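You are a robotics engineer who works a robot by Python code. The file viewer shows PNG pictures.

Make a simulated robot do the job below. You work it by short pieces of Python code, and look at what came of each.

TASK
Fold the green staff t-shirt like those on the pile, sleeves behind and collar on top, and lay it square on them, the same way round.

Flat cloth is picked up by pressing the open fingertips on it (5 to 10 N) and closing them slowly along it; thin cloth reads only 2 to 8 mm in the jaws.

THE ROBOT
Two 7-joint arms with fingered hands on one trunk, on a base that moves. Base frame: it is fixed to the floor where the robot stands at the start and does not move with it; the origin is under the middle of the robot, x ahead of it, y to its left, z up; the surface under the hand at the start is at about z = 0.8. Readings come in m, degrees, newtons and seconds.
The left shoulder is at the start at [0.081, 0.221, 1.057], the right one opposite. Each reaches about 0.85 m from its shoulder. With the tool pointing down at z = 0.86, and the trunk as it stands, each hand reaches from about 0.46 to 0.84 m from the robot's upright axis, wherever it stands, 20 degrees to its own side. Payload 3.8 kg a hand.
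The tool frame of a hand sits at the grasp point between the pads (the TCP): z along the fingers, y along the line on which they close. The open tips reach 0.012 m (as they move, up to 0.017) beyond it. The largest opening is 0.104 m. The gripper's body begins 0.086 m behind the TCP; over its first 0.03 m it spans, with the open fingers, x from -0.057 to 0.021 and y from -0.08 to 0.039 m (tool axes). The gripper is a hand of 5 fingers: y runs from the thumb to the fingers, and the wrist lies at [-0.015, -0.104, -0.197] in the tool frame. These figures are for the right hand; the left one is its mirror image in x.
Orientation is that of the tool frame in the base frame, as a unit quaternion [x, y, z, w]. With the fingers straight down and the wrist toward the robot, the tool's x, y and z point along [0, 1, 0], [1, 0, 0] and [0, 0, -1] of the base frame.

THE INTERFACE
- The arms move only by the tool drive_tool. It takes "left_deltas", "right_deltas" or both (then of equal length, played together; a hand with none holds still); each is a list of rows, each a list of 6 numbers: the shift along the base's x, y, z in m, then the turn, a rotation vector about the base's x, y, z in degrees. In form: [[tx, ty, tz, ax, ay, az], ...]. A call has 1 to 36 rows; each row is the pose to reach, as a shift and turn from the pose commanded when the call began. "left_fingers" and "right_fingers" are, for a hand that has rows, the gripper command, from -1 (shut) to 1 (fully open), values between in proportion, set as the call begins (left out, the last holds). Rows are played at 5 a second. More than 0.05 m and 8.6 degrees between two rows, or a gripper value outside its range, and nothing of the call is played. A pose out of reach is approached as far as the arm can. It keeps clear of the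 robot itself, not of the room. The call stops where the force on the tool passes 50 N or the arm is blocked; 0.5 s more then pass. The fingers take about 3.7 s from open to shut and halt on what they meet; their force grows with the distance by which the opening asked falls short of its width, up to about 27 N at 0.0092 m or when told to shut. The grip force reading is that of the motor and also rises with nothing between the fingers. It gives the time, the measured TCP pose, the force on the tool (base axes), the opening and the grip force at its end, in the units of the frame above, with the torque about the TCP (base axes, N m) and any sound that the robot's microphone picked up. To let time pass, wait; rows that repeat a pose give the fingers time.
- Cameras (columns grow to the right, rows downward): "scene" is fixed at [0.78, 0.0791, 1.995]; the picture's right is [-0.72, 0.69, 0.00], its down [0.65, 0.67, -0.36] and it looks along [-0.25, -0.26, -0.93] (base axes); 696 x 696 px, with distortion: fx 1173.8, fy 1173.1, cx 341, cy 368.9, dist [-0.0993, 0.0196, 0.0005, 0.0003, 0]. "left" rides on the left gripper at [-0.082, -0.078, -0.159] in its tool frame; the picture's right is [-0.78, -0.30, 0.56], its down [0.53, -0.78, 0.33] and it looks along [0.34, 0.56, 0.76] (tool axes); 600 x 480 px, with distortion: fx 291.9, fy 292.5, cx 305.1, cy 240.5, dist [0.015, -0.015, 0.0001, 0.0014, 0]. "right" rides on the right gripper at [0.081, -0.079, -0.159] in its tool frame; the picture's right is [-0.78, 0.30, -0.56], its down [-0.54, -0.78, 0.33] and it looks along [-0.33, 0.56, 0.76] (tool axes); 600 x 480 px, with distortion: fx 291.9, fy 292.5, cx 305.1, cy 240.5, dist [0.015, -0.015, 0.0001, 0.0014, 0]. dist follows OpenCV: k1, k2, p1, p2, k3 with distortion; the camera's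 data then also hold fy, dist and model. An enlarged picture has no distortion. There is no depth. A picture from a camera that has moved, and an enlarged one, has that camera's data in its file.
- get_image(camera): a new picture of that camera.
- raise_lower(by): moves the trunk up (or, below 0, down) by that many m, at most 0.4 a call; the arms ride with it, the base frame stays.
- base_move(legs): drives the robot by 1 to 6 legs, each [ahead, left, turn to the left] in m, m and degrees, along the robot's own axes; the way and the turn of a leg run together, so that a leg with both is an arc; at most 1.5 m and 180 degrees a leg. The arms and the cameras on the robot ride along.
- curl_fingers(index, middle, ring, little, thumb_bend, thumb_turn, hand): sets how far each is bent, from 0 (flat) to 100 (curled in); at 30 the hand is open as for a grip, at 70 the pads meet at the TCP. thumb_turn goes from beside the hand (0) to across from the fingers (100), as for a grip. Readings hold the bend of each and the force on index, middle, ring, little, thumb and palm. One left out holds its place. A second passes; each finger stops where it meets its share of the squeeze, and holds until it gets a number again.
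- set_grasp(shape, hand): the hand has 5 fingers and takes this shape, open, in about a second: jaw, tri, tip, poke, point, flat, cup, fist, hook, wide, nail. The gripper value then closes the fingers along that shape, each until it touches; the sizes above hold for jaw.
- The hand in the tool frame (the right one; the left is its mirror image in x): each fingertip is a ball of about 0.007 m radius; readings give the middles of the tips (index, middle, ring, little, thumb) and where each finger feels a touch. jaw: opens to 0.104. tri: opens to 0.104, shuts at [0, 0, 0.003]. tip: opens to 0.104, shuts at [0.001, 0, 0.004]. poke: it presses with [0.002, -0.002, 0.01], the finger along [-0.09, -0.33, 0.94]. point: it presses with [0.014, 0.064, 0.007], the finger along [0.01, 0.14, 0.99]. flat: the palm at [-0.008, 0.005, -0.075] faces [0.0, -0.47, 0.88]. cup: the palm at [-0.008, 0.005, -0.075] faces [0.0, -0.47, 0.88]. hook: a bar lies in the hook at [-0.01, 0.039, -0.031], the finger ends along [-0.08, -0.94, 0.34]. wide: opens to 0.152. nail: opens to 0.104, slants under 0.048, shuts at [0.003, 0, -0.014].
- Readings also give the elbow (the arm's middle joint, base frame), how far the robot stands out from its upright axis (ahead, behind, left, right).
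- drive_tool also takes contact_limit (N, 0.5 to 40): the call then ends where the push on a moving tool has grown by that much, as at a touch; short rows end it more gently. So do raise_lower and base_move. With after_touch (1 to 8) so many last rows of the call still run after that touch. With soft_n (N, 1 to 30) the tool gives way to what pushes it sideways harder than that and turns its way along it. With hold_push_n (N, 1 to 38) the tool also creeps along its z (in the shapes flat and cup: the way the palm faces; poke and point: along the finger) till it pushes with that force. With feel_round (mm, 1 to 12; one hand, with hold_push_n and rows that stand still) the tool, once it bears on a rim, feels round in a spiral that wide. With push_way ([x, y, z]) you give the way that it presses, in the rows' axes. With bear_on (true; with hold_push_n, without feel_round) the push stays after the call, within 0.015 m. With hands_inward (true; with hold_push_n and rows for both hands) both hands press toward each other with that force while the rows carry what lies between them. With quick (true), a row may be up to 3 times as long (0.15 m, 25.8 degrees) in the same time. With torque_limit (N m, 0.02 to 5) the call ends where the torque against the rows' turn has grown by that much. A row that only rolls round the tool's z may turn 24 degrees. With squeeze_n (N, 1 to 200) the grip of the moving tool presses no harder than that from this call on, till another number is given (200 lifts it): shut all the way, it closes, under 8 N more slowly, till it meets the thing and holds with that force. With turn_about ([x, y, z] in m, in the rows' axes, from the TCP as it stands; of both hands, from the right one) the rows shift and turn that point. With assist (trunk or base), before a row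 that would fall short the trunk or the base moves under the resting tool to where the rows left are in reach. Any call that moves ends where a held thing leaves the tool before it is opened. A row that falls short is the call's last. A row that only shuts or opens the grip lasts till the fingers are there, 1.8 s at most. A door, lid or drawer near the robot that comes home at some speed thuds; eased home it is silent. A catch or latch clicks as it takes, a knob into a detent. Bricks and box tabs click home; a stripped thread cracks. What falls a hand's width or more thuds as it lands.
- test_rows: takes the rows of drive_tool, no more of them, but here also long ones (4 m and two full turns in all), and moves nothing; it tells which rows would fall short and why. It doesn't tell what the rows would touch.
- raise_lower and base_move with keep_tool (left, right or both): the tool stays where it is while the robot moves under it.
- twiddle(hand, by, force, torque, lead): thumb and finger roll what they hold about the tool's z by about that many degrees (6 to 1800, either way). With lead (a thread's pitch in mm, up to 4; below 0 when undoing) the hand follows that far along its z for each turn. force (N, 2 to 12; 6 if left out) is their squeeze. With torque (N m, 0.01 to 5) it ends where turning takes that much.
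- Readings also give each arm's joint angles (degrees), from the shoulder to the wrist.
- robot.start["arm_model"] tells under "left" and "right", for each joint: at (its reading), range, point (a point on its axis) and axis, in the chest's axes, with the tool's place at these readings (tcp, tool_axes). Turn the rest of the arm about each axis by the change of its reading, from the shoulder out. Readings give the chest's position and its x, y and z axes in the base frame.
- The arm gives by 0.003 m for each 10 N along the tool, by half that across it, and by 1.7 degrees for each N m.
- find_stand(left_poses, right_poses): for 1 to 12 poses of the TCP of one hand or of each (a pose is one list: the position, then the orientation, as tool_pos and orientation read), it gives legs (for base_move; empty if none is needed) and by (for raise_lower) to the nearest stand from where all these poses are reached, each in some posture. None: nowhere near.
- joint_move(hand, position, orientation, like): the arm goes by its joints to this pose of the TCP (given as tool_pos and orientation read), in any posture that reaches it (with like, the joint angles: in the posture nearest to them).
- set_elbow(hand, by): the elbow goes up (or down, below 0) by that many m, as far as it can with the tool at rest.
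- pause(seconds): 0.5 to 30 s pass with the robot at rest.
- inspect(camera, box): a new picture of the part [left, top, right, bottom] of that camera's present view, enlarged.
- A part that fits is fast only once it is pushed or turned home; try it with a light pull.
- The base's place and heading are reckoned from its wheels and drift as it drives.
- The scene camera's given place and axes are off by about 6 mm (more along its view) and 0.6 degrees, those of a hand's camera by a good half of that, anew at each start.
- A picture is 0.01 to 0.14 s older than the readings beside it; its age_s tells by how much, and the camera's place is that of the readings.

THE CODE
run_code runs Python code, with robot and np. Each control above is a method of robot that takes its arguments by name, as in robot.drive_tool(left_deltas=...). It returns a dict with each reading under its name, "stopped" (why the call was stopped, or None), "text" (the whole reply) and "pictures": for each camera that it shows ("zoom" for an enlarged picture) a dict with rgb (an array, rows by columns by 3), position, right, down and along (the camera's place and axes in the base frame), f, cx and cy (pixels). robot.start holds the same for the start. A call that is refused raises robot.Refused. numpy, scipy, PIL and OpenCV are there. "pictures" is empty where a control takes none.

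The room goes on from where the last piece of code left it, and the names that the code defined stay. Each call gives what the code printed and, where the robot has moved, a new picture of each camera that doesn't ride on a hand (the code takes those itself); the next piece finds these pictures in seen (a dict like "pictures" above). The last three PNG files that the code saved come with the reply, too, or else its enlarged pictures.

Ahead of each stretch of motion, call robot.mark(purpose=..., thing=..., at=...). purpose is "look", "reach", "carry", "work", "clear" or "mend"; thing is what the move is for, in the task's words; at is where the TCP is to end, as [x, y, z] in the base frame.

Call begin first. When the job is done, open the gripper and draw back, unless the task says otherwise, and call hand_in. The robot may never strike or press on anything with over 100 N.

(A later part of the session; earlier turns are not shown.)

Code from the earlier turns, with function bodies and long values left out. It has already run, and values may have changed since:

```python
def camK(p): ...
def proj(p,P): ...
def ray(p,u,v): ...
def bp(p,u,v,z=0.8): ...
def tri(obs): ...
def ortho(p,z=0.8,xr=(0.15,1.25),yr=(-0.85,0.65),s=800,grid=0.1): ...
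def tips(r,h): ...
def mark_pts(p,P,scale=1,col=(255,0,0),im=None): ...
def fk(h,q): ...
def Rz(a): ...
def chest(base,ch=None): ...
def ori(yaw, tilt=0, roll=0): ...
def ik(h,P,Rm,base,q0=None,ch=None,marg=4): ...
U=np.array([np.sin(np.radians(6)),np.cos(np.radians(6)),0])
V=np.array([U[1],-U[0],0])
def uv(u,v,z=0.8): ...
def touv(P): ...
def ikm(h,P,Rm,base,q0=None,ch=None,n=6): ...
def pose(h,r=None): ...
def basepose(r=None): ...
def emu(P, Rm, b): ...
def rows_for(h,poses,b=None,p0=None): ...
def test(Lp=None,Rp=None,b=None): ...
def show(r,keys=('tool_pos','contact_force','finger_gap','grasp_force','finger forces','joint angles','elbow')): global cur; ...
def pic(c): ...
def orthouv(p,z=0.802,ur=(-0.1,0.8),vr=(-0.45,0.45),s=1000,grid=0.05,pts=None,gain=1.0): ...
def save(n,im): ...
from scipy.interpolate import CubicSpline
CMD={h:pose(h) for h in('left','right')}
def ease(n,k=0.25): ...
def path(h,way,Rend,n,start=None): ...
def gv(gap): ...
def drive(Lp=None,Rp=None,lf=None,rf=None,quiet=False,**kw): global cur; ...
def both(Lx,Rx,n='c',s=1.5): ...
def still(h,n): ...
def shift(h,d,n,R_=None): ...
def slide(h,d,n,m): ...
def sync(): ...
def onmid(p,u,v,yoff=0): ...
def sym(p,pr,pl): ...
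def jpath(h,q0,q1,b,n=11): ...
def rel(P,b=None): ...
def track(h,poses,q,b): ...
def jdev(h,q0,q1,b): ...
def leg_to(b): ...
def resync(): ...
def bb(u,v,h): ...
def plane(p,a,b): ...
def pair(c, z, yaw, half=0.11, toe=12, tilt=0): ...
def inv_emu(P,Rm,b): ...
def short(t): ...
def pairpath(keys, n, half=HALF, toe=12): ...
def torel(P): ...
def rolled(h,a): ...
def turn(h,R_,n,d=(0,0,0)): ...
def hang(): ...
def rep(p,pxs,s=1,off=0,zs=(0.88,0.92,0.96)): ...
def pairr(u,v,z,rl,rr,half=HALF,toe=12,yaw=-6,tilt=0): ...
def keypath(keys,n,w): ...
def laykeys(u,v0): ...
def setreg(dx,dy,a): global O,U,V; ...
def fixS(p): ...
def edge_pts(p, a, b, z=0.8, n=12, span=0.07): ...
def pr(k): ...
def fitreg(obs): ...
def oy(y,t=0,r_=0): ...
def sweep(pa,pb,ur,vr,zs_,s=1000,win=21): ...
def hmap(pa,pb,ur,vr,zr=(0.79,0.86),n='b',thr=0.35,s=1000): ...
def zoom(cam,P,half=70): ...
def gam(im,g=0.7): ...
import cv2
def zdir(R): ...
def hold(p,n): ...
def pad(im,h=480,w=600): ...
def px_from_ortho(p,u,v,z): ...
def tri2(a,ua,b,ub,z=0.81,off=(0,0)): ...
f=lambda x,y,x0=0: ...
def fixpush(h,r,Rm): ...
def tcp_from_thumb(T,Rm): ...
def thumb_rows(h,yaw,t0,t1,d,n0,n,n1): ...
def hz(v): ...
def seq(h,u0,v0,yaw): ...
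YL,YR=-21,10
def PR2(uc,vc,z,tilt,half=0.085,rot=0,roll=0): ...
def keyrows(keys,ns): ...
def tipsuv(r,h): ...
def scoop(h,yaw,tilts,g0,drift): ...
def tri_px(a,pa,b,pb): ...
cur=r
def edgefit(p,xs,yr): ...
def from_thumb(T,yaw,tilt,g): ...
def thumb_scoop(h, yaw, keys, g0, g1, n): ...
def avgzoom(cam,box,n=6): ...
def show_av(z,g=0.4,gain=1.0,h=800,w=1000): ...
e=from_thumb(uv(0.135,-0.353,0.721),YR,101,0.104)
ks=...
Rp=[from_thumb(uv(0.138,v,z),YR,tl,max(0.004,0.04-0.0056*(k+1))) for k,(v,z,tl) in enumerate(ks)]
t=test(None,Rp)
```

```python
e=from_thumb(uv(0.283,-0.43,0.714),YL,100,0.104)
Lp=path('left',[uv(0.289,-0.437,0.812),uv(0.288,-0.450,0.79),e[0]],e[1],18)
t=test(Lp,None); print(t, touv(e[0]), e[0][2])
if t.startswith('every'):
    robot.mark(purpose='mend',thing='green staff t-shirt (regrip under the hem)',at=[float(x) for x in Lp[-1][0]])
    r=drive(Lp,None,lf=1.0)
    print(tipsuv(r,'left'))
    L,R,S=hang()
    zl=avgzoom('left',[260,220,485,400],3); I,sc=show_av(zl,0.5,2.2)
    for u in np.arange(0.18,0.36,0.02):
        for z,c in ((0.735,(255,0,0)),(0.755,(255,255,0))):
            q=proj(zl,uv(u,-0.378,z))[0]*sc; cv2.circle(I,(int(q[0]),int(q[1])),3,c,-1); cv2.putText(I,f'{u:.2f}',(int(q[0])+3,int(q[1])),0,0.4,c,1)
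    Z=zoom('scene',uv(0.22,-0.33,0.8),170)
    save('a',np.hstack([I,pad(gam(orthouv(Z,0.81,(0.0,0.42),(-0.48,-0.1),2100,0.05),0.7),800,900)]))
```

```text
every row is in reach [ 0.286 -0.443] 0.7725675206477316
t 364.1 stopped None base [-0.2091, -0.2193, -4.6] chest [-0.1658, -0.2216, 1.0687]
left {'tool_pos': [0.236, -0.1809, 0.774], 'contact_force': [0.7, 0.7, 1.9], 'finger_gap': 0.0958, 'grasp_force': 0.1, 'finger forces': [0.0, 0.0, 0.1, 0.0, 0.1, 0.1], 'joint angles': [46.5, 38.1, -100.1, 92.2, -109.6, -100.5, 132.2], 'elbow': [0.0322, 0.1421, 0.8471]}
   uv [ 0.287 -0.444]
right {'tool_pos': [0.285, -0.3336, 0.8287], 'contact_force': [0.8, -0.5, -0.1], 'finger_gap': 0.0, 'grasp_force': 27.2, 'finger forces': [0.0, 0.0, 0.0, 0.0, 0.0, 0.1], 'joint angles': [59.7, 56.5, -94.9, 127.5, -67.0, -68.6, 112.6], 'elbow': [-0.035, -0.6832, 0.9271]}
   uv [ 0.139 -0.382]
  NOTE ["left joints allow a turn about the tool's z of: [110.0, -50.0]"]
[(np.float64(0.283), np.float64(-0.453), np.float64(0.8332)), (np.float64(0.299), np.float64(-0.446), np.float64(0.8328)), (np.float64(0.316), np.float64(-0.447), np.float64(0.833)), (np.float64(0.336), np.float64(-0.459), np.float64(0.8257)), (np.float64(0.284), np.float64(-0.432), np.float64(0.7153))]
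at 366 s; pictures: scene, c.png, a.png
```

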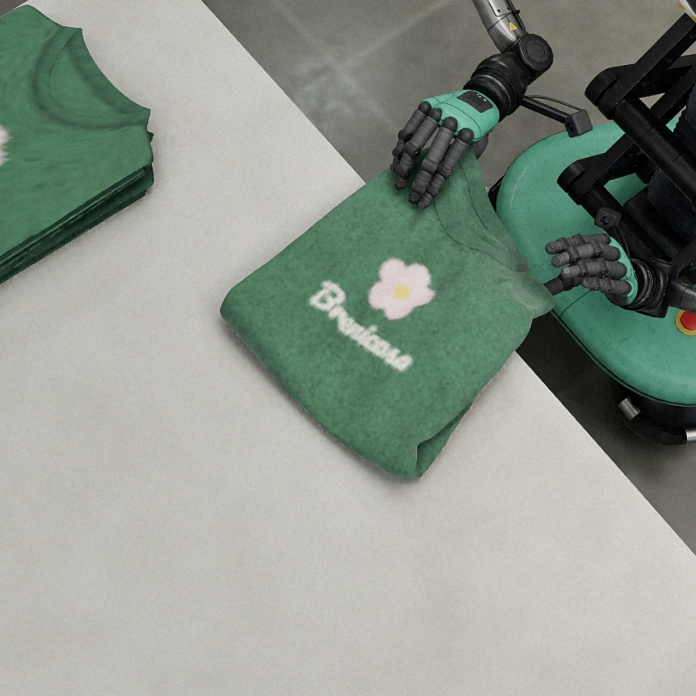

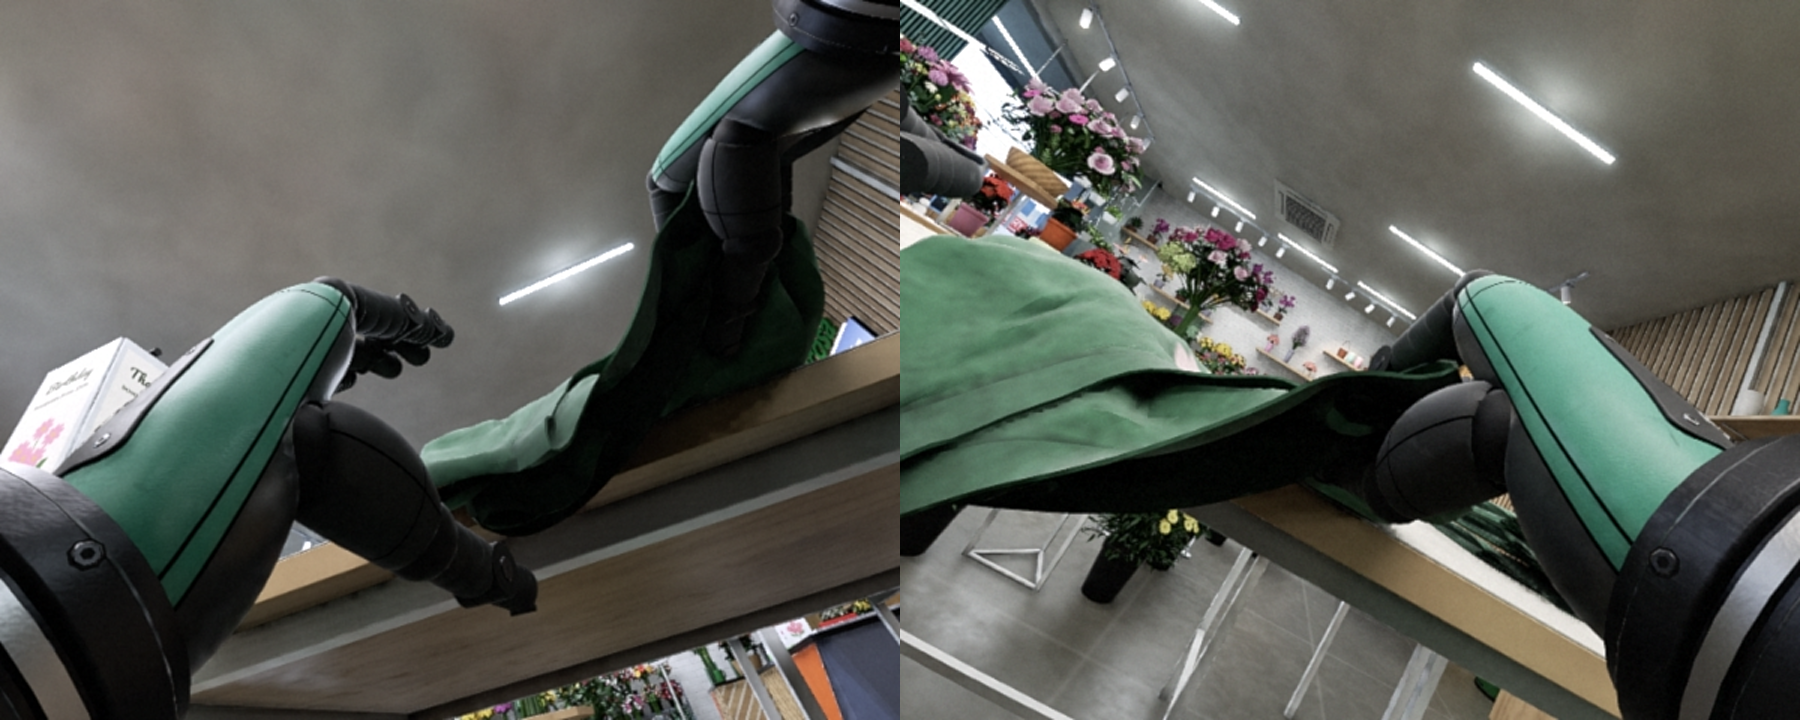

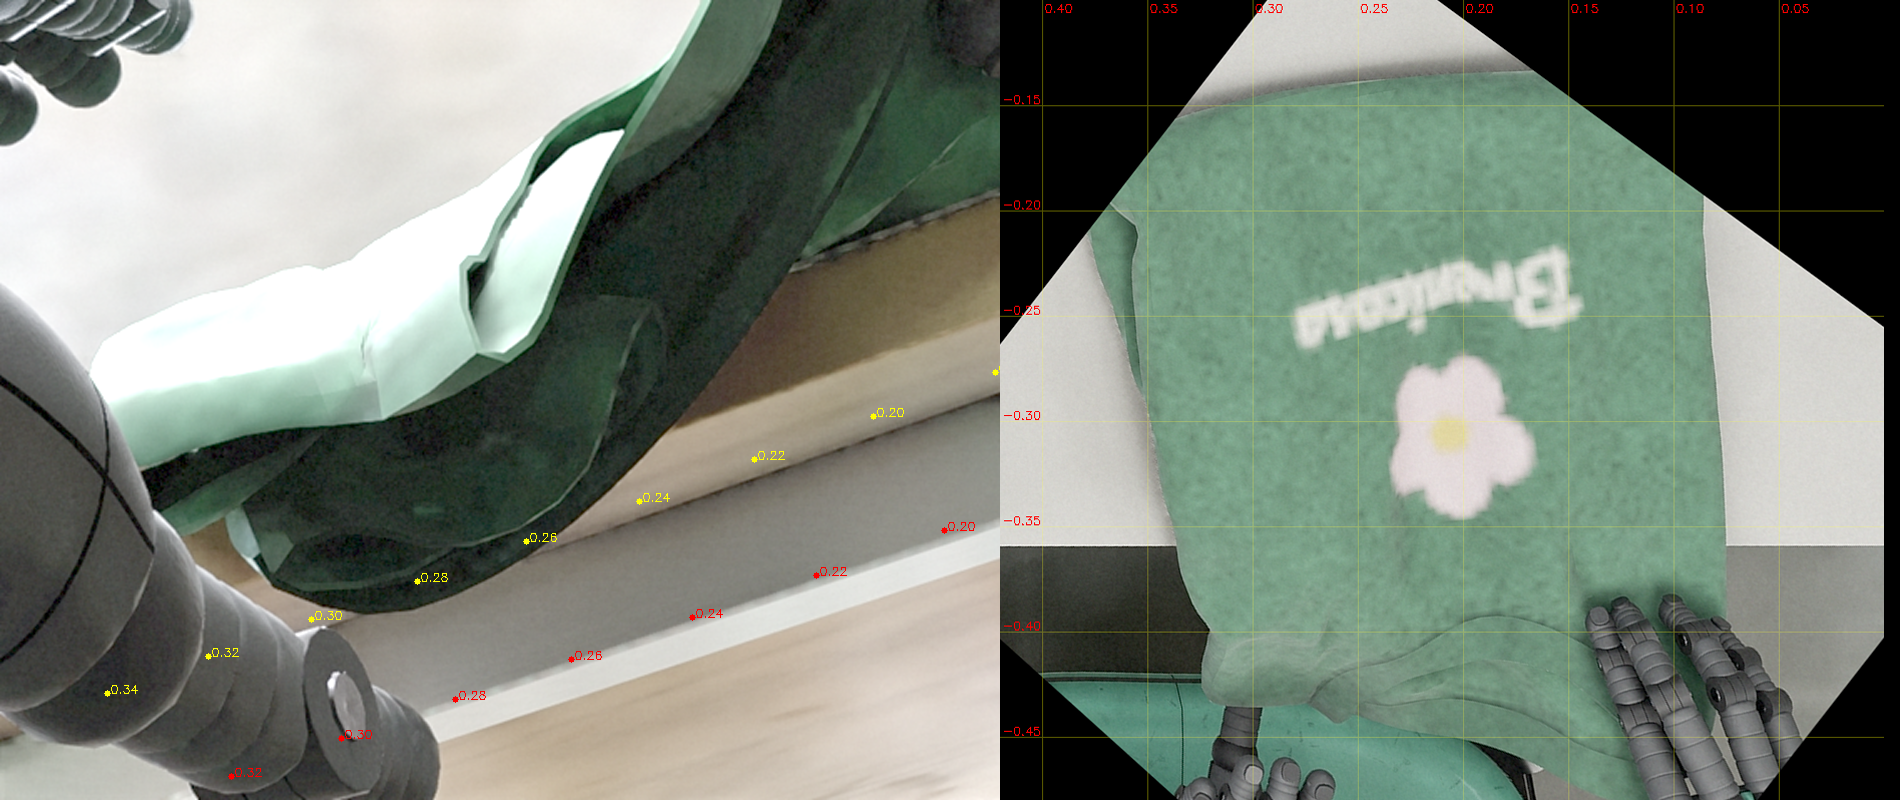

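```python
e=from_thumb(uv(0.277,-0.354,0.722),YL,101,0.104)
Lp=path('left',[e[0]],e[1],7)
t=test(Lp,None); print(t)
if t.startswith('every'):
    robot.mark(purpose='mend',thing='green staff t-shirt (regrip under the hem)',at=[float(x) for x in uv(0.283,-0.388,0.83)])
    r=drive(Lp,None,quiet=True); print(r['stopped'],r['left_contact_force'])
    zl=avgzoom('left',[260,220,485,400],2); I,sc=show_av(zl,0.5,2.2)
    if not r['stopped'] and np.linalg.norm(r['left_contact_force'])<4:
        Lp=thumb_scoop('left',YL,[(0.277,-0.354,0.722,101),(0.275,-0.349,0.733,101),(0.275,-0.354,0.746,99),(0.276,-0.371,0.759,95),(0.279,-0.385,0.776,91),(0.281,-0.391,0.795,87),(0.283,-0.391,0.808,83)],0.104,0.04,12)
        t=test(Lp,None); print(t)
        if t.startswith('every'):
            r=drive(Lp,None,lf=gv(0.04)); print(tipsuv(r,'left'))
    L,R,S=hang()
    A_,_=show_av(avgzoom('left',[255,240,430,380],3),0.5,2.5); B_,_=show_av(avgzoom('right',[0,170,200,330],3),0.5,2.5)
    save('b',I); save('a',np.hstack([A_,B_]))
```

```text
every row is in reach
  NOTE ["left joints allow a turn about the tool's z of: [110.0, -50.0]"]
None [1.0, 1.1, 1.9]
every row is in reach
t 372.4 stopped None base [-0.2091, -0.2193, -4.6] chest [-0.1659, -0.2216, 1.069]
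left {'tool_pos': [0.2878, -0.1896, 0.8373], 'contact_force': [0.8, 0.5, 0.9], 'finger_gap': 0.0233, 'grasp_force': 0.3, 'finger forces': [0.0, 0.0, 0.0, 0.0, 0.0, 0.0], 'joint angles': [54.9, 49.9, -96.0, 116.2, -89.1, -79.7, 122.3], 'elbow': [0.043, 0.1882, 0.8979]}
   uv [ 0.283 -0.391]
right {'tool_pos': [0.285, -0.3336, 0.8287], 'contact_force': [0.5, -0.5, -0.1], 'finger_gap': 0.0, 'grasp_force': 26.6, 'finger forces': [0.0, 0.0, 0.0, 0.1, 0.0, 0.0], 'joint angles': [59.7, 56.5, -94.9, 127.5, -67.1, -68.6, 112.7], 'elbow': [-0.035, -0.683, 0.9279]}
   uv [ 0.139 -0.382]
  NOTE ["left joints allow a turn about the tool's z of: [90.0, -160.0]"]
[(np.float64(0.275), np.float64(-0.387), np.float64(0.8535)), (np.float64(0.292), np.float64(-0.383), np.float64(0.8545)), (np.float64(0.309), np.float64(-0.383), np.float64(0.8503)), (np.float64(0.326), np.float64(-0.39), np.float64(0.8528)), (np.float64(0.283), np.float64(-0.392), np.float64(0.8181))]
at 373 s; pictures: scene, c.png, b.png, a.png
```

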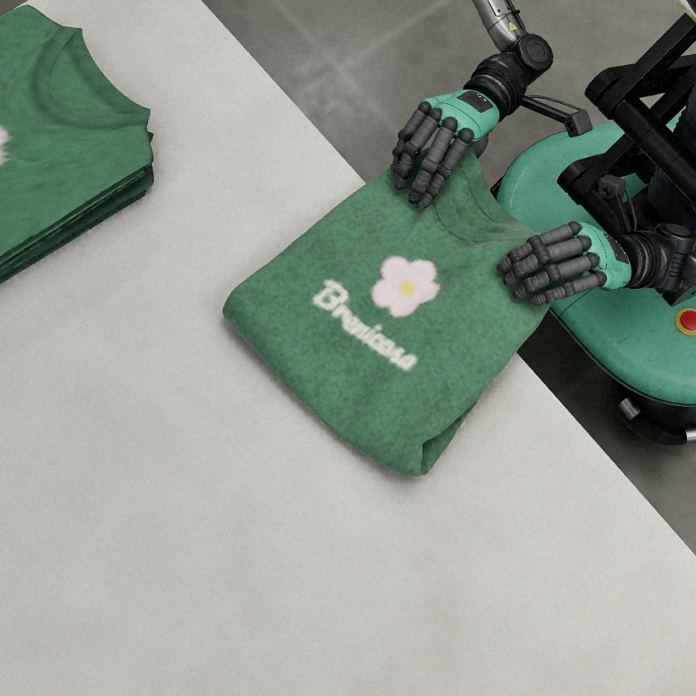

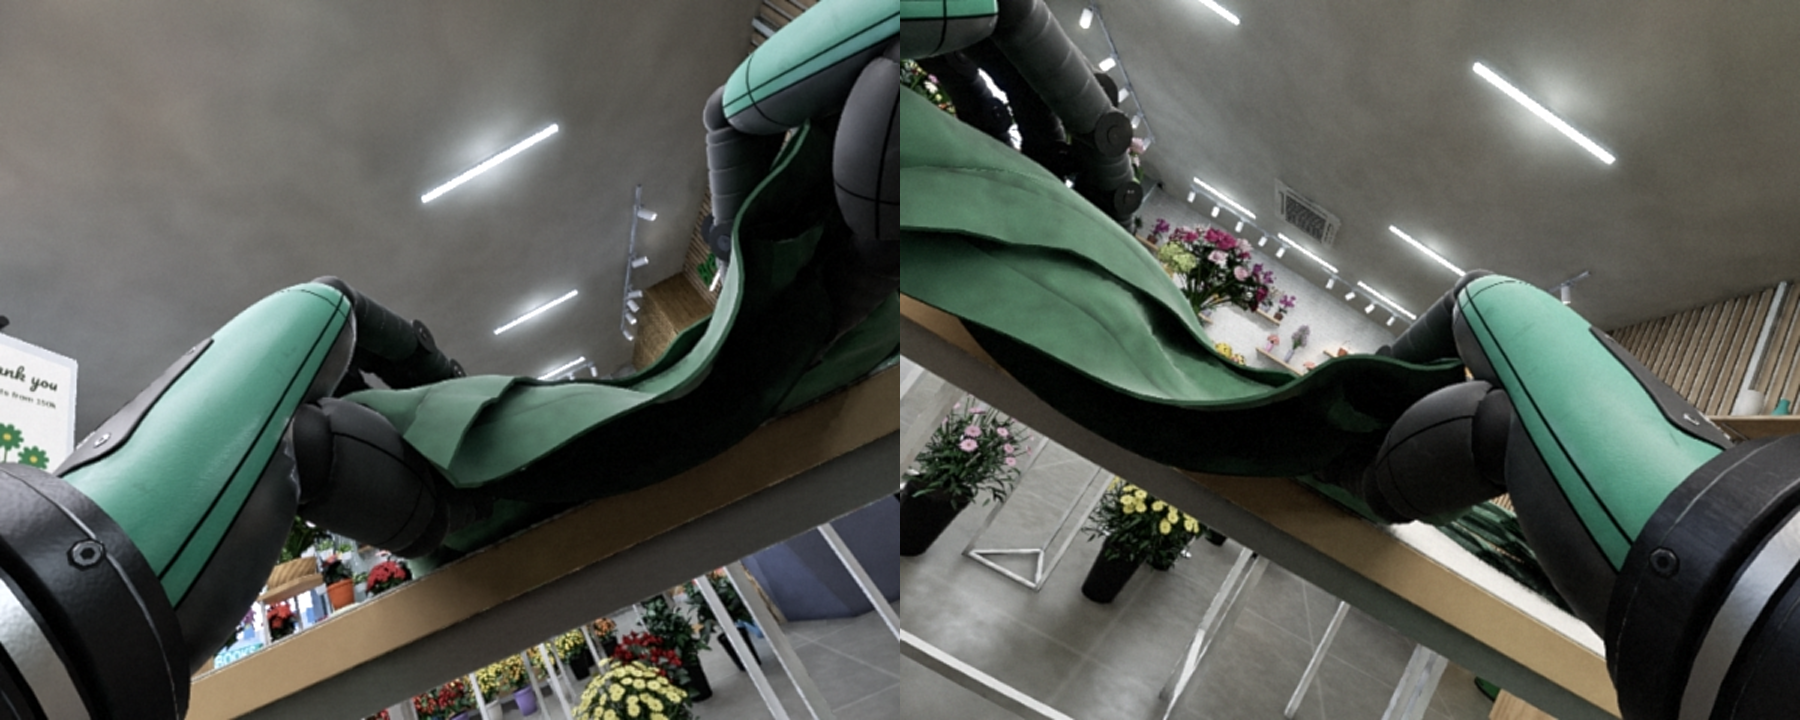

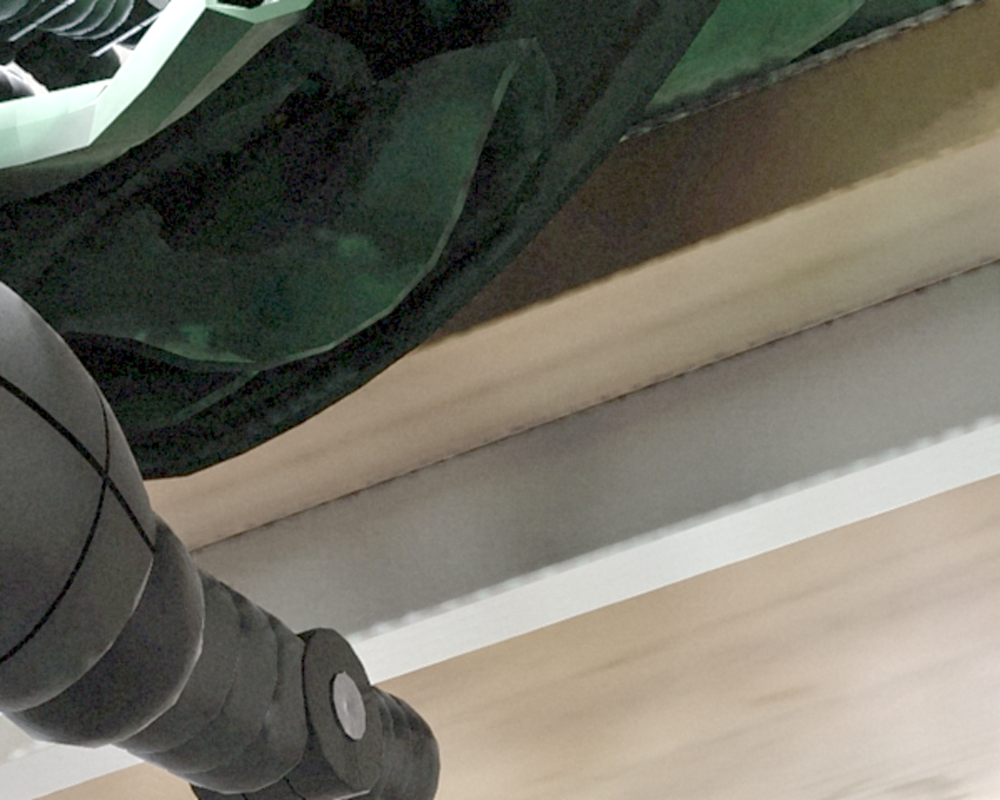

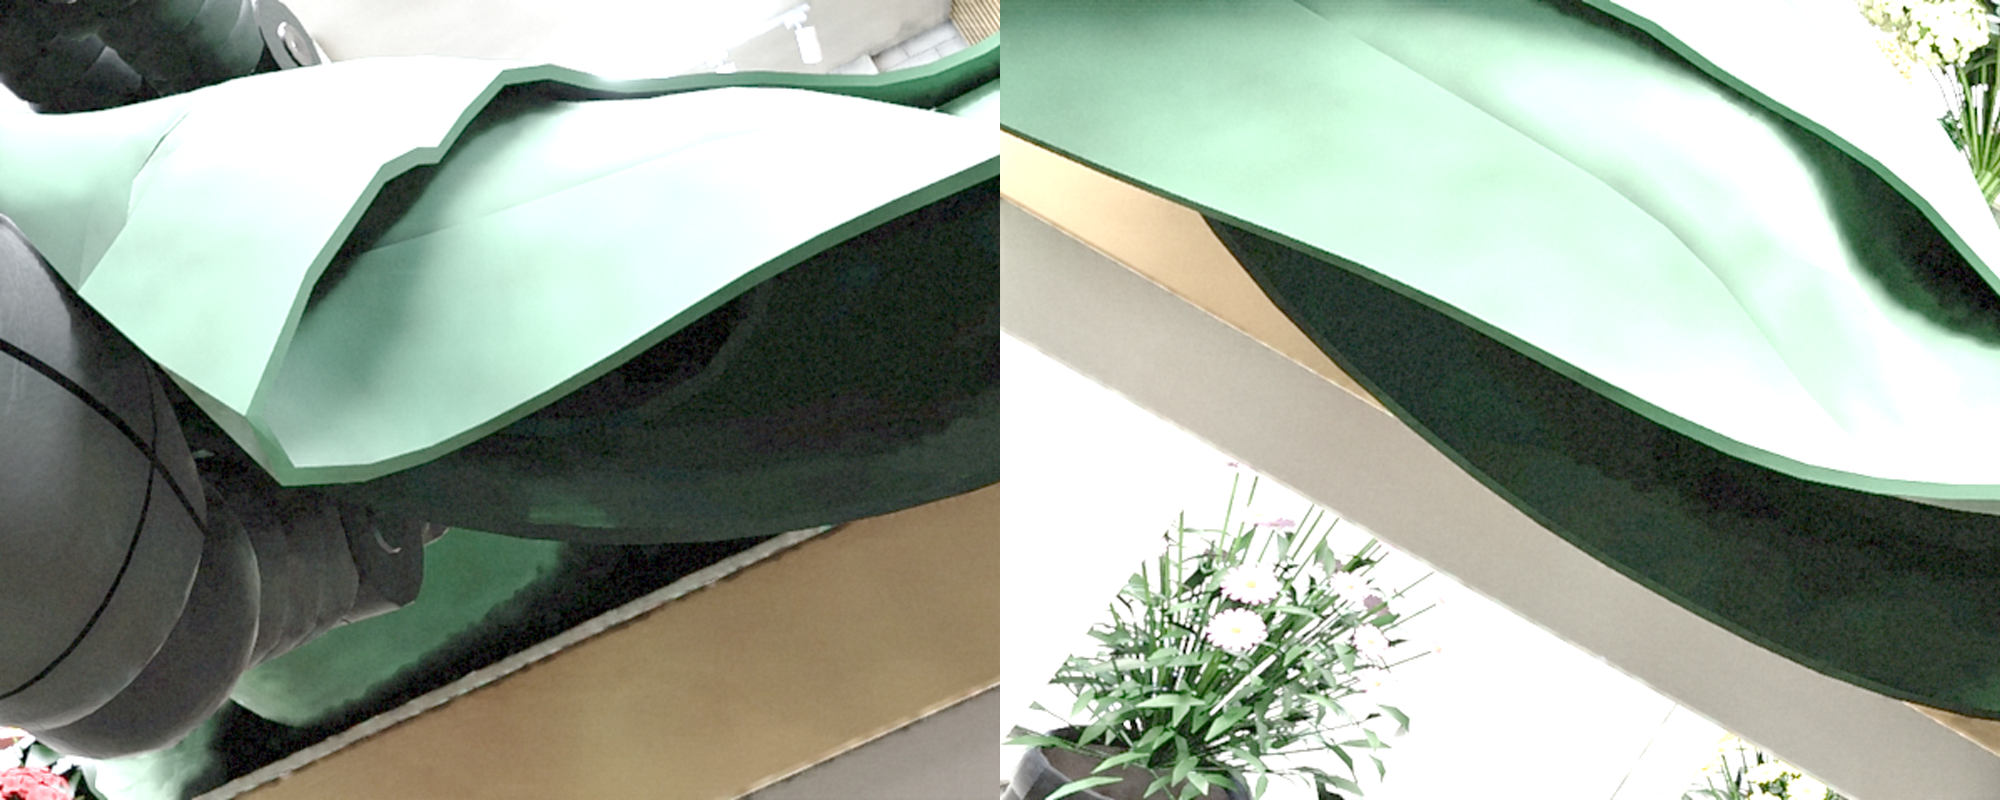

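```python
Lp=path('left',[uv(0.283,-0.391,0.829)],oy(YL,65),5); Lp+=hold(Lp[-1],2)
t=test(Lp,None); print(t)
if t.startswith('every'):
    r=drive(Lp,None,lf=-1.0)
    print(tipsuv(r,'left'))
    L,R,S=hang()
    A_,_=show_av(avgzoom('left',[260,250,410,370],3),0.5,2.5); B_,_=show_av(avgzoom('right',[0,120,175,260],3),0.5,2.5)
    save('a',np.hstack([A_,B_]))
    Z=zoom('scene',uv(0.22,-0.29,0.8),200)
    save('b',gam(orthouv(Z,0.82,(0.0,0.45),(-0.50,-0.08),2100,0.05),0.7))
```

```text
every row is in reach
t 374.6 stopped None base [-0.2091, -0.2193, -4.6] chest [-0.1659, -0.2216, 1.069]
left {'tool_pos': [0.2879, -0.1893, 0.83], 'contact_force': [0.5, 0.1, 1.1], 'finger_gap': 0.0053, 'grasp_force': 26.4, 'finger forces': [0.0, 0.0, 0.0, 0.0, 0.0, 0.1], 'joint angles': [56.3, 56.1, -92.6, 128.8, -67.8, -69.4, 110.3], 'elbow': [0.034, 0.21, 0.919]}
   uv [ 0.283 -0.391]
right {'tool_pos': [0.285, -0.3336, 0.8287], 'contact_force': [0.6, -0.4, -0.1], 'finger_gap': 0.0, 'grasp_force': 27.2, 'finger forces': [0.0, 0.0, 0.0, 0.0, 0.0, 0.0], 'joint angles': [59.7, 56.5, -94.9, 127.5, -67.1, -68.6, 112.7], 'elbow': [-0.035, -0.683, 0.9279]}
   uv [ 0.139 -0.382]
  NOTE ["left joints allow a turn about the tool's z of: [110.0, -170.0]"]
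[(np.float64(0.28), np.float64(-0.383), np.float64(0.8365)), (np.float64(0.292), np.float64(-0.382), np.float64(0.8373)), (np.float64(0.309), np.float64(-0.381), np.float64(0.8355)), (np.float64(0.327), np.float64(-0.389), np.float64(0.8406)), (np.float64(0.284), np.float64(-0.393), np.float64(0.8193))]
at 375 s; pictures: scene, c.png, a.png, b.png
```

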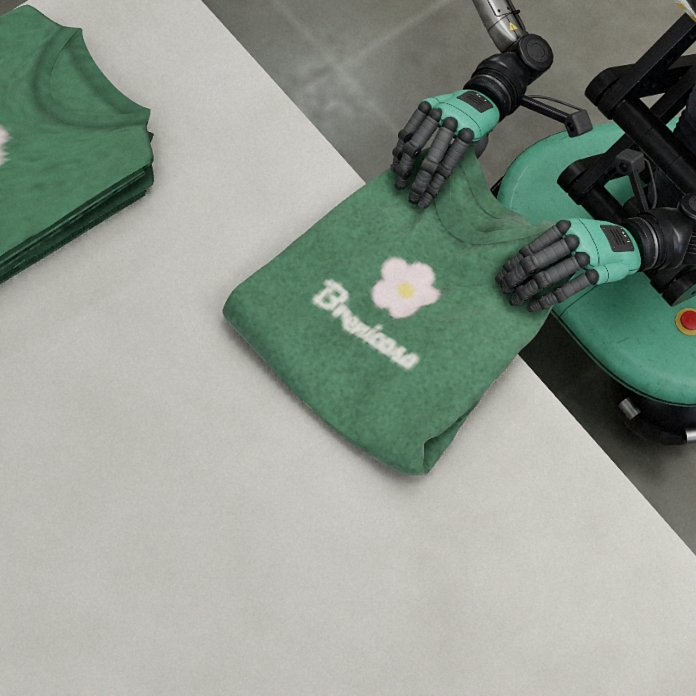

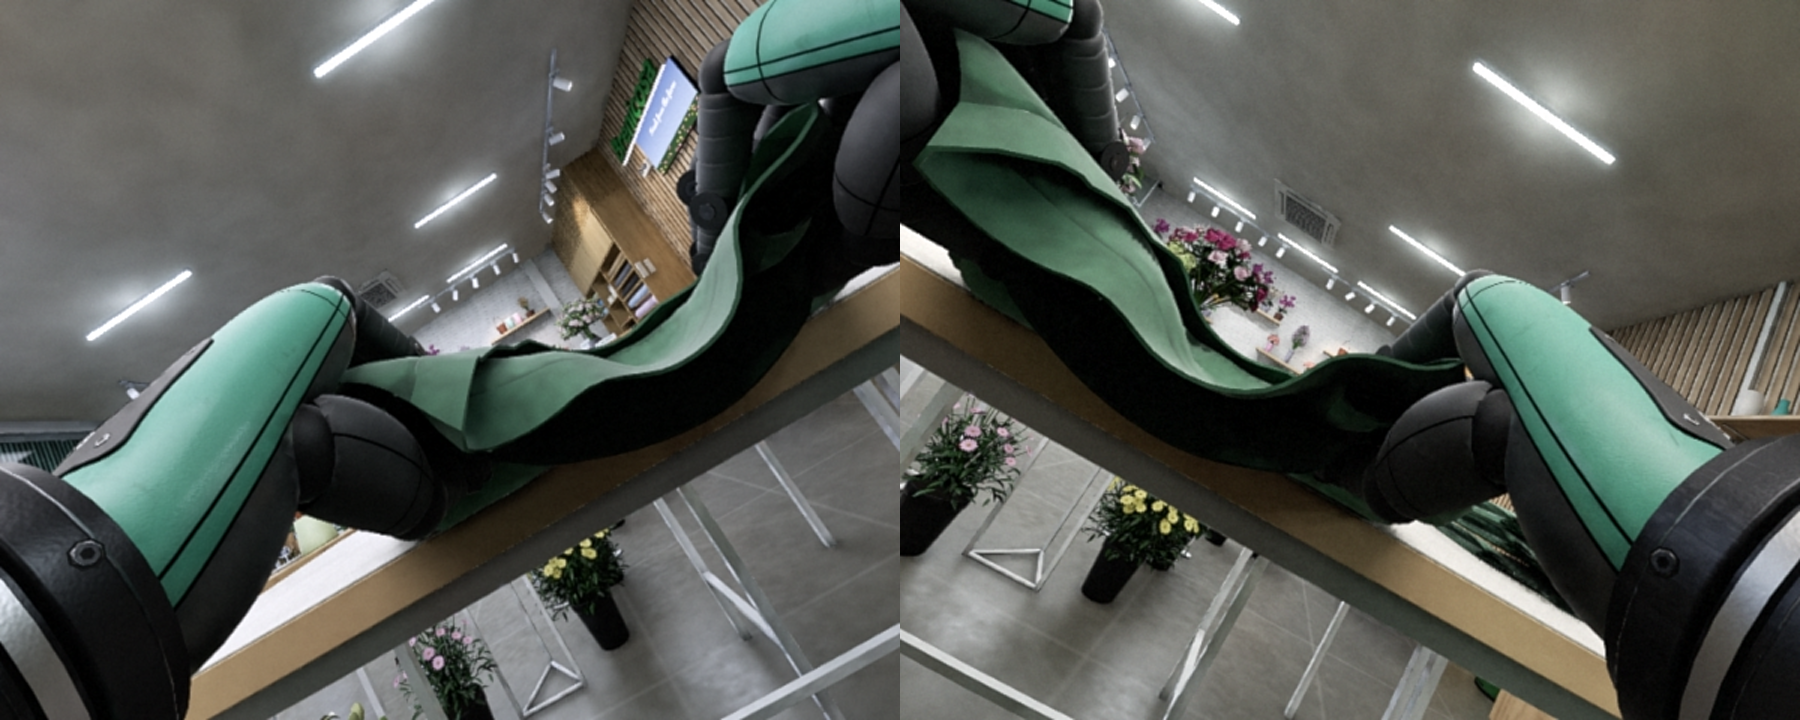

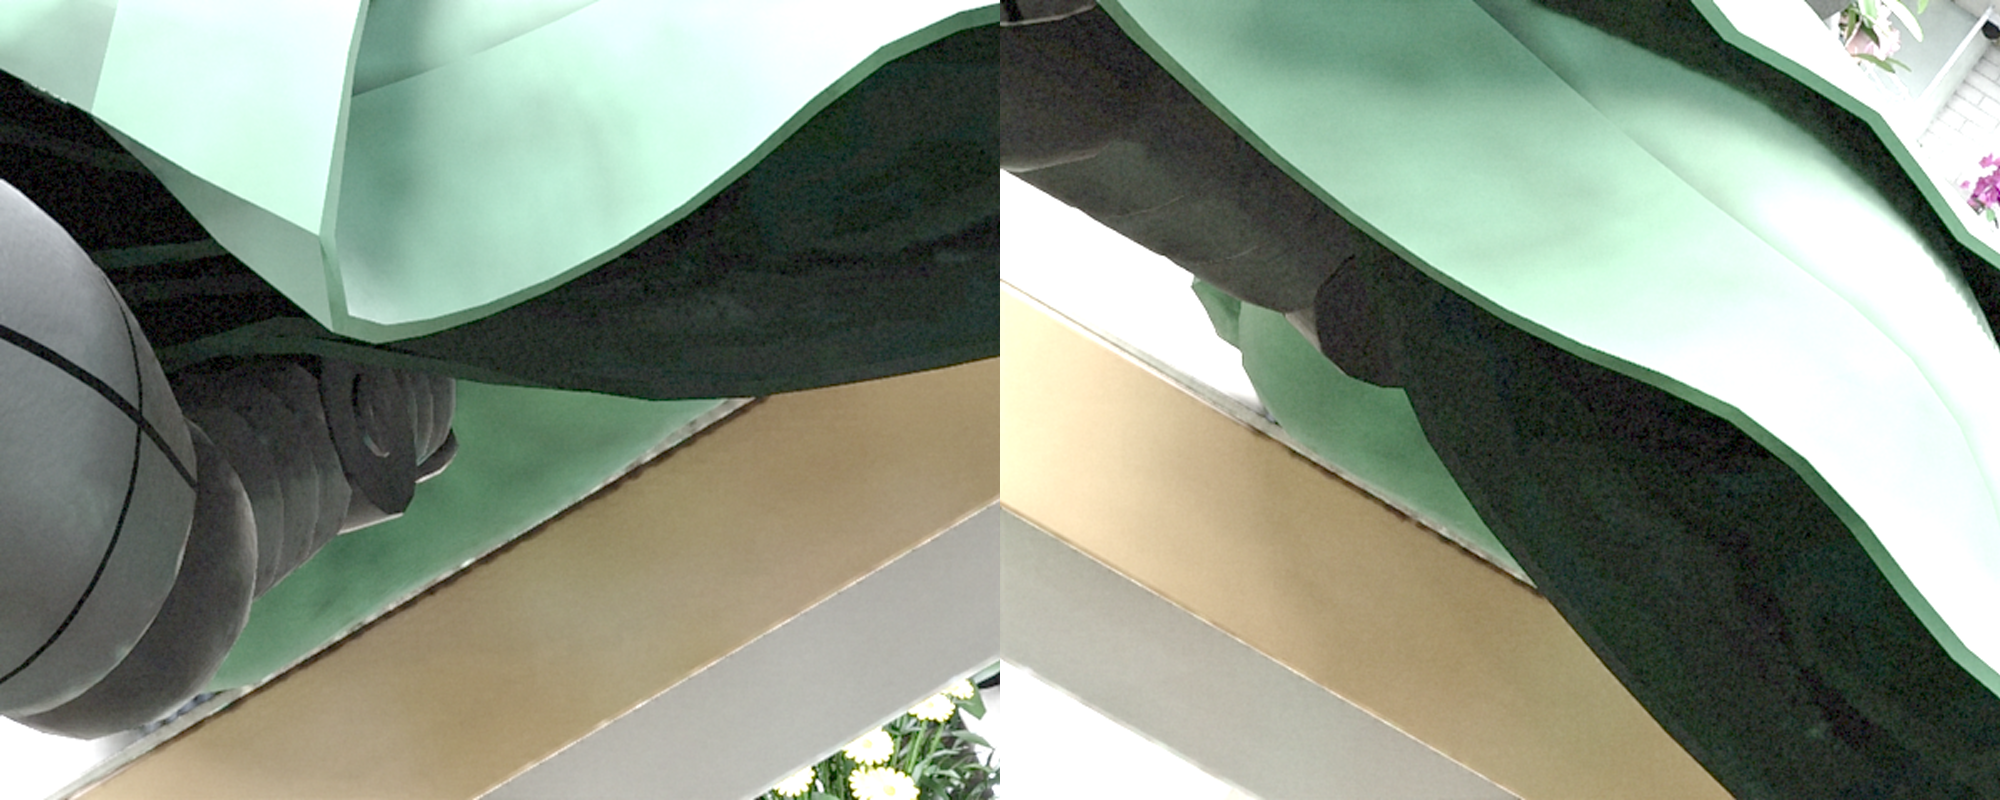

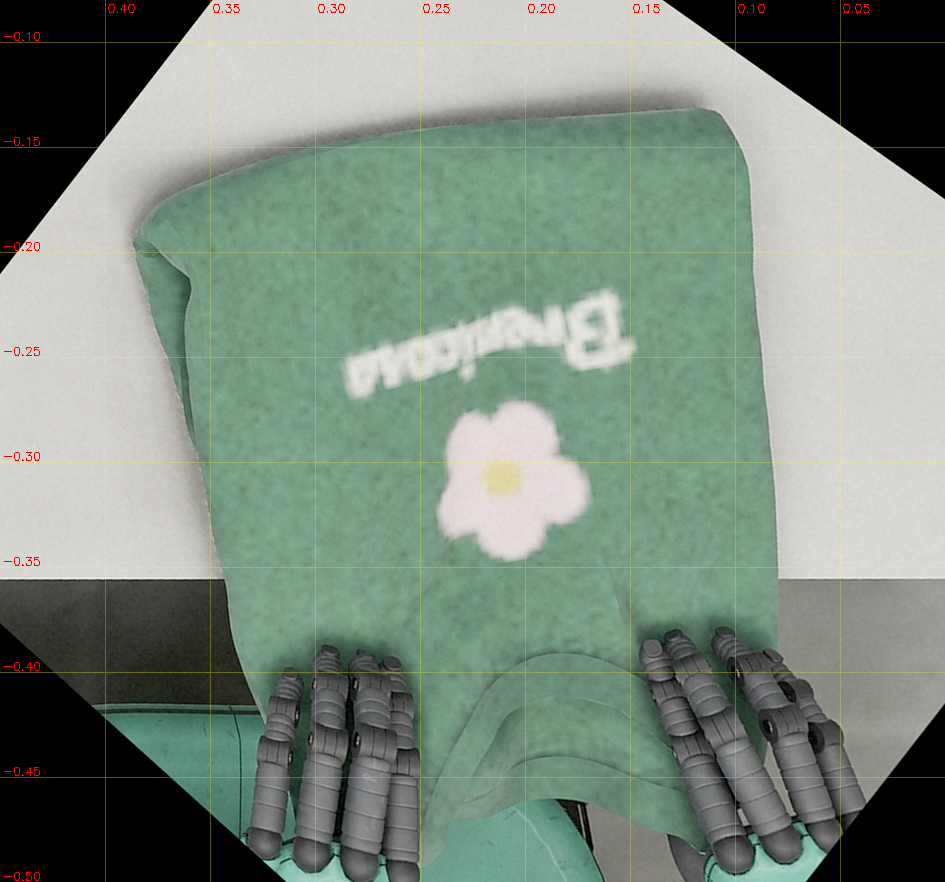

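```python
def pair(uc,vc,z,tilt,alpha,rot,half=0.075,off=0.005):
    c,s=np.cos(np.radians(rot)),np.sin(np.radians(rot))
    Up=U*c-V*s; Vp=V*c+U*s; a=np.radians(alpha); d=Vp*np.cos(a)-np.array([0,0,1.])*np.sin(a)
    C=uv(uc,vc,z)
    return (C+half*Up+off*d,oy(YL+rot-7.5,tilt)),(C-half*Up-off*d,oy(YR+rot-7.5,tilt))
def pairrows(keys,ns,easeends=True):
    K=np.array(keys,float); s=np.r_[0,np.cumsum(ns)]; cs=CubicSpline(s,K,bc_type='natural'); n=s[-1]
    ts=np.array(ease(n))*n if easeends else np.arange(1,n+1)
    o=[pair(*cs(t)) for t in ts]; return [a for a,b in o],[b for a,b in o]
a,b=pair(0.211,-0.3865,0.829,65,0,7.5,0.072)
print(a[0]-CMD['left'][0],b[0]-CMD['right'][0], np.round(ease(10),2))
keys=[(0.211,-0.3865,0.829,65,0,7.5,0.072,0.005),(0.214,-0.372,0.885,60,25,7,0.073,0.005),(0.221,-0.315,0.975,48,55,5,0.074,0.005),(0.227,-0.24,1.065,36,80,2.5,0.075,0.005),(0.225,-0.195,1.15,28,90,0,0.075,0.005)]
Lp,Rp=pairrows(keys,[3,5,6,5])
print(test(Lp,Rp))
# the lay-down from possible stands
for bv in (-0.68,-0.70,-0.72):
    b_=bb(-0.21,bv,-5.5)
    k2=[(-0.217,-0.195+bv+0.884,1.15,28,90,-1,0.075,0.005),(-0.217,0.145,1.14,28,90,-1,0.075,0.005),(-0.217,0.14,1.10,30,90,-1,0.075,0.005),(-0.217,0.02,0.99,42,50,-1,0.075,0.005),(-0.217,-0.10,0.875,52,0,-1,0.075,0.005),(-0.217,-0.22,0.89,52,0,-1,0.075,0.005)]
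    l2,r2=pairrows(k2,[5,3,7,7,5],False)
    print(bv,test(l2,r2,b_)[:500])
```

```text
[6.23078812e-05 3.13497858e-05 0.00000000e+00] [-0.00045852  0.00059009  0.00066907] [0.04 0.13 0.25 0.38 0.5  0.63 0.75 0.87 0.96 1.  ]
every row is in reach
-0.68 left hand would fall short: row 27 (row 27: joint 4 at its end (1 is at the shoulder); short by 0.02 m and 0.0 degrees; the last pose is in reach with the trunk moved by 0.05 m; with assist the robot looks for a place from which the rows are in reach)
right hand would fall short: row 27 (row 27: joint 4 at its end (1 is at the shoulder); short by 0.029 m and 0.0 degrees; the last pose is in reach with the trunk moved by 0.05 m; with assist the robot looks for a place from which the rows are in r
-0.7 left hand would fall short: row 5, 6, 7 (row 5: the arm is stretched; short by 0.016 m and 0.0 degrees; the last pose is in reach with the trunk moved by 0.05 m; with assist the robot looks for a place from which the rows are in reach)
right hand would fall short: row 5, 6, 27 (row 5: the arm is stretched; short by 0.008 m and 0.0 degrees; the last pose is in reach with the trunk moved by 0.05 m; with assist the robot looks for a place from which the rows are in reach)
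-0.72 left hand would fall short: row 4, 5, 6, 7, 8 (row 4: the arm is stretched; short by 0.018 m and 0.0 degrees; another posture of the arm reaches the last pose; with assist the robot looks for a place from which the rows are in reach)
right hand would fall short: row 4, 5, 6, 7 (row 4: the arm is stretched; short by 0.011 m and 0.0 degrees; another posture of the arm reaches the last pose; with assist the robot looks for a place from which the rows are in reach)
at 375 s; pictures: scene
```

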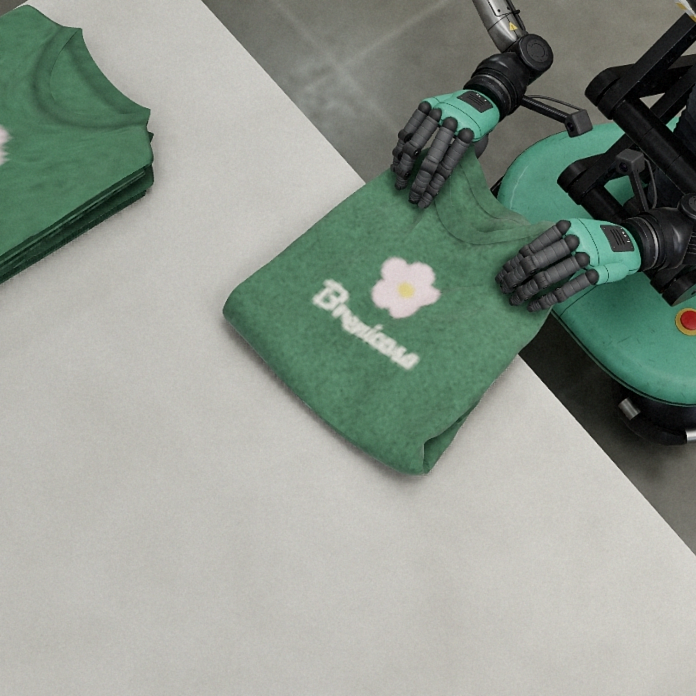

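```python
robot.mark(purpose='carry',thing='folded green staff t-shirt',at=[float(x) for x in Lp[-1][0]])
r=drive(Lp,Rp)
L,R,S=hang()
Z=zoom('scene',uv(0.225,-0.195,1.02),190); save('a',gam(Z['rgb'],0.7))
```

```text
t 379.1 stopped None base [-0.2091, -0.2193, -4.6] chest [-0.166, -0.2216, 1.0705]
left {'tool_pos': [0.4851, -0.189, 1.146], 'contact_force': [-0.3, -0.2, -0.4], 'finger_gap': 0.0, 'grasp_force': 26.5, 'finger forces': [0.0, 0.0, 0.0, 0.1, 0.0, 0.0], 'joint angles': [116.0, 38.8, -71.2, 86.9, 67.5, -58.5, 30.6], 'elbow': [0.1409, 0.1359, 1.1209]}
   uv [ 0.3   -0.195]
right {'tool_pos': [0.4719, -0.3389, 1.1546], 'contact_force': [0.1, 0.1, -0.9], 'finger_gap': 0.0, 'grasp_force': 27.1, 'finger forces': [0.1, 0.0, 0.0, 0.0, 0.0, 0.0], 'joint angles': [115.0, 29.9, -67.7, 86.5, 50.4, -72.7, 47.0], 'elbow': [0.1021, -0.588, 1.1218]}
   uv [ 0.15  -0.195]
  NOTE ["left joints allow a turn about the tool's z of: [80.0, -120.0]", "right joints allow a turn about the tool's z of: [90.0, -90.0]"]
at 380 s; pictures: scene, c.png, a.png
```

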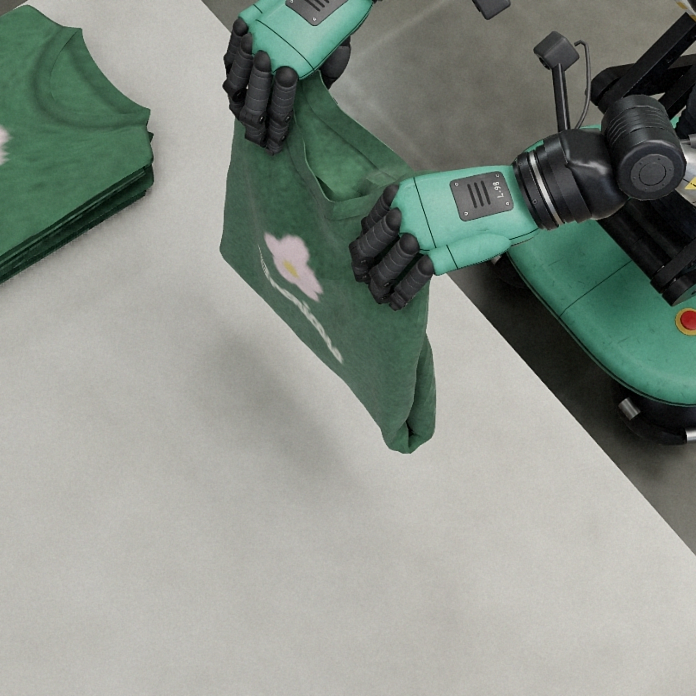

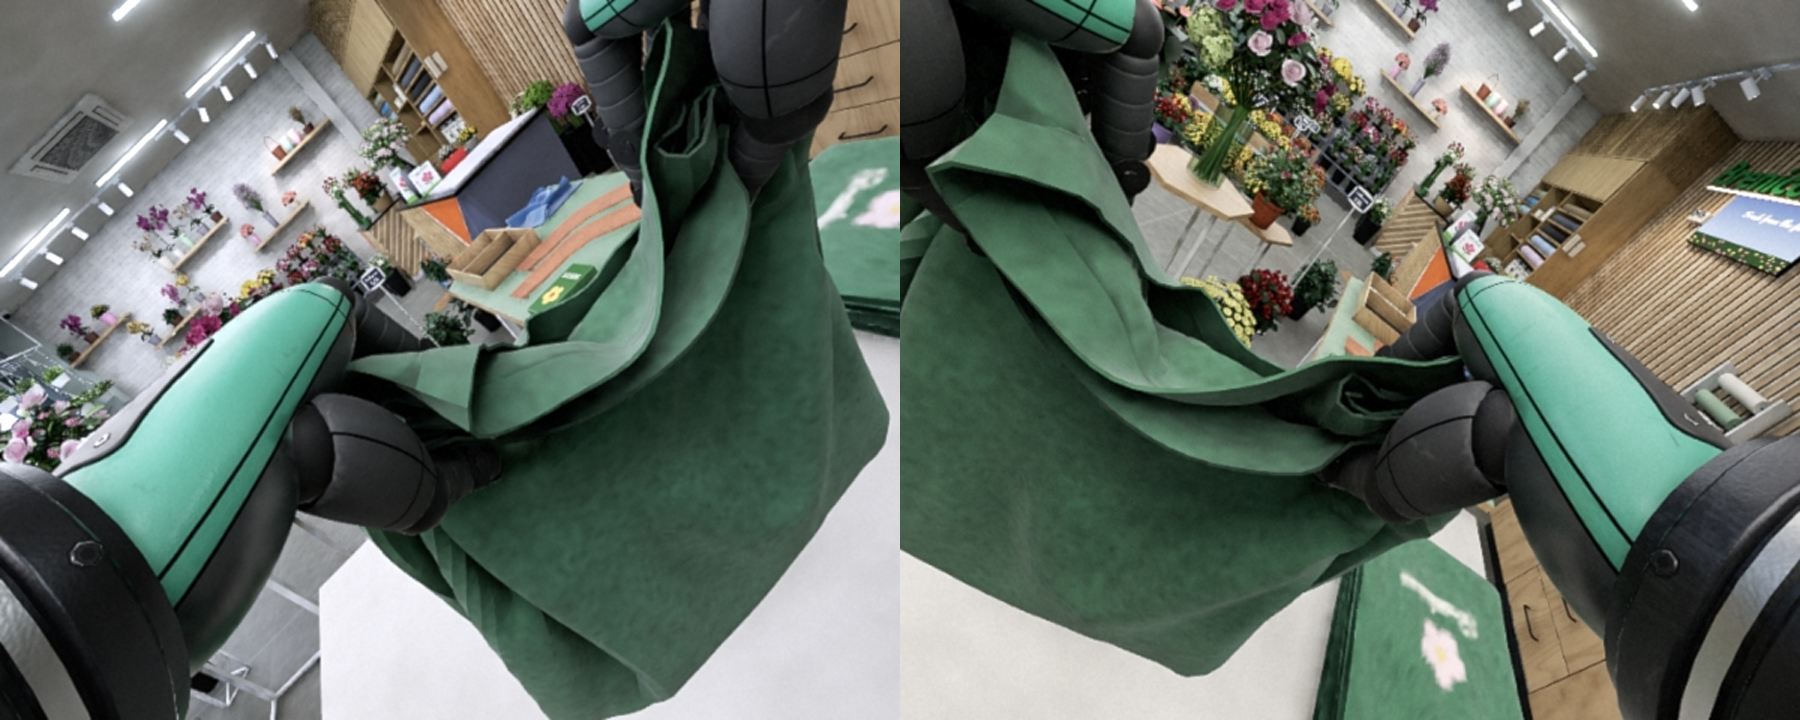

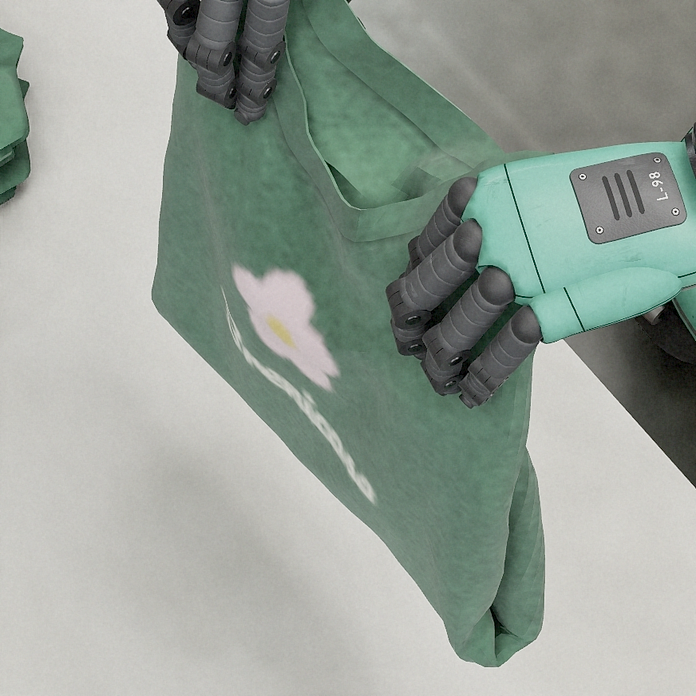

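```python
print('right corner L-R',tri_px(L,(592,283),R,(197,450)))
print('right corner S-R',tri_px(S,(220,251),R,(203,449)))
print('left corner S-L',tri_px(S,(410,453),L,(443,466)), tri_px(S,(410,453),L,(375,480)))
zl=robot.inspect(camera='left',box=[225,310,475,480])['pictures']['zoom']
zr=robot.inspect(camera='right',box=[240,320,440,480])['pictures']['zoom']
save('a',np.hstack([pad(gam(zl['rgb'],0.6),640,950),pad(gam(zr['rgb'],0.7),640,800)]))
o1=orthouv(R,0.845,(-0.42,0.0),(-0.25,0.22),1800,0.05); o2=orthouv(L,0.845,(-0.42,0.0),(-0.25,0.22),1800,0.05); o3=orthouv(S,0.845,(-0.42,0.0),(-0.25,0.22),1800,0.05)
save('b',gam(np.hstack([o1,o2,o3]),0.8))
```

```text
right corner L-R [ 1.050e-01 -1.920e-01  9.273e-01  9.000e-04]
right corner S-R [ 0.079  -0.163   0.8778  0.0086]
left corner S-L [ 0.353  -0.182   0.849   0.0262] [ 0.387  -0.175   0.9266  0.016 ]
at 384 s; pictures: a.png
```

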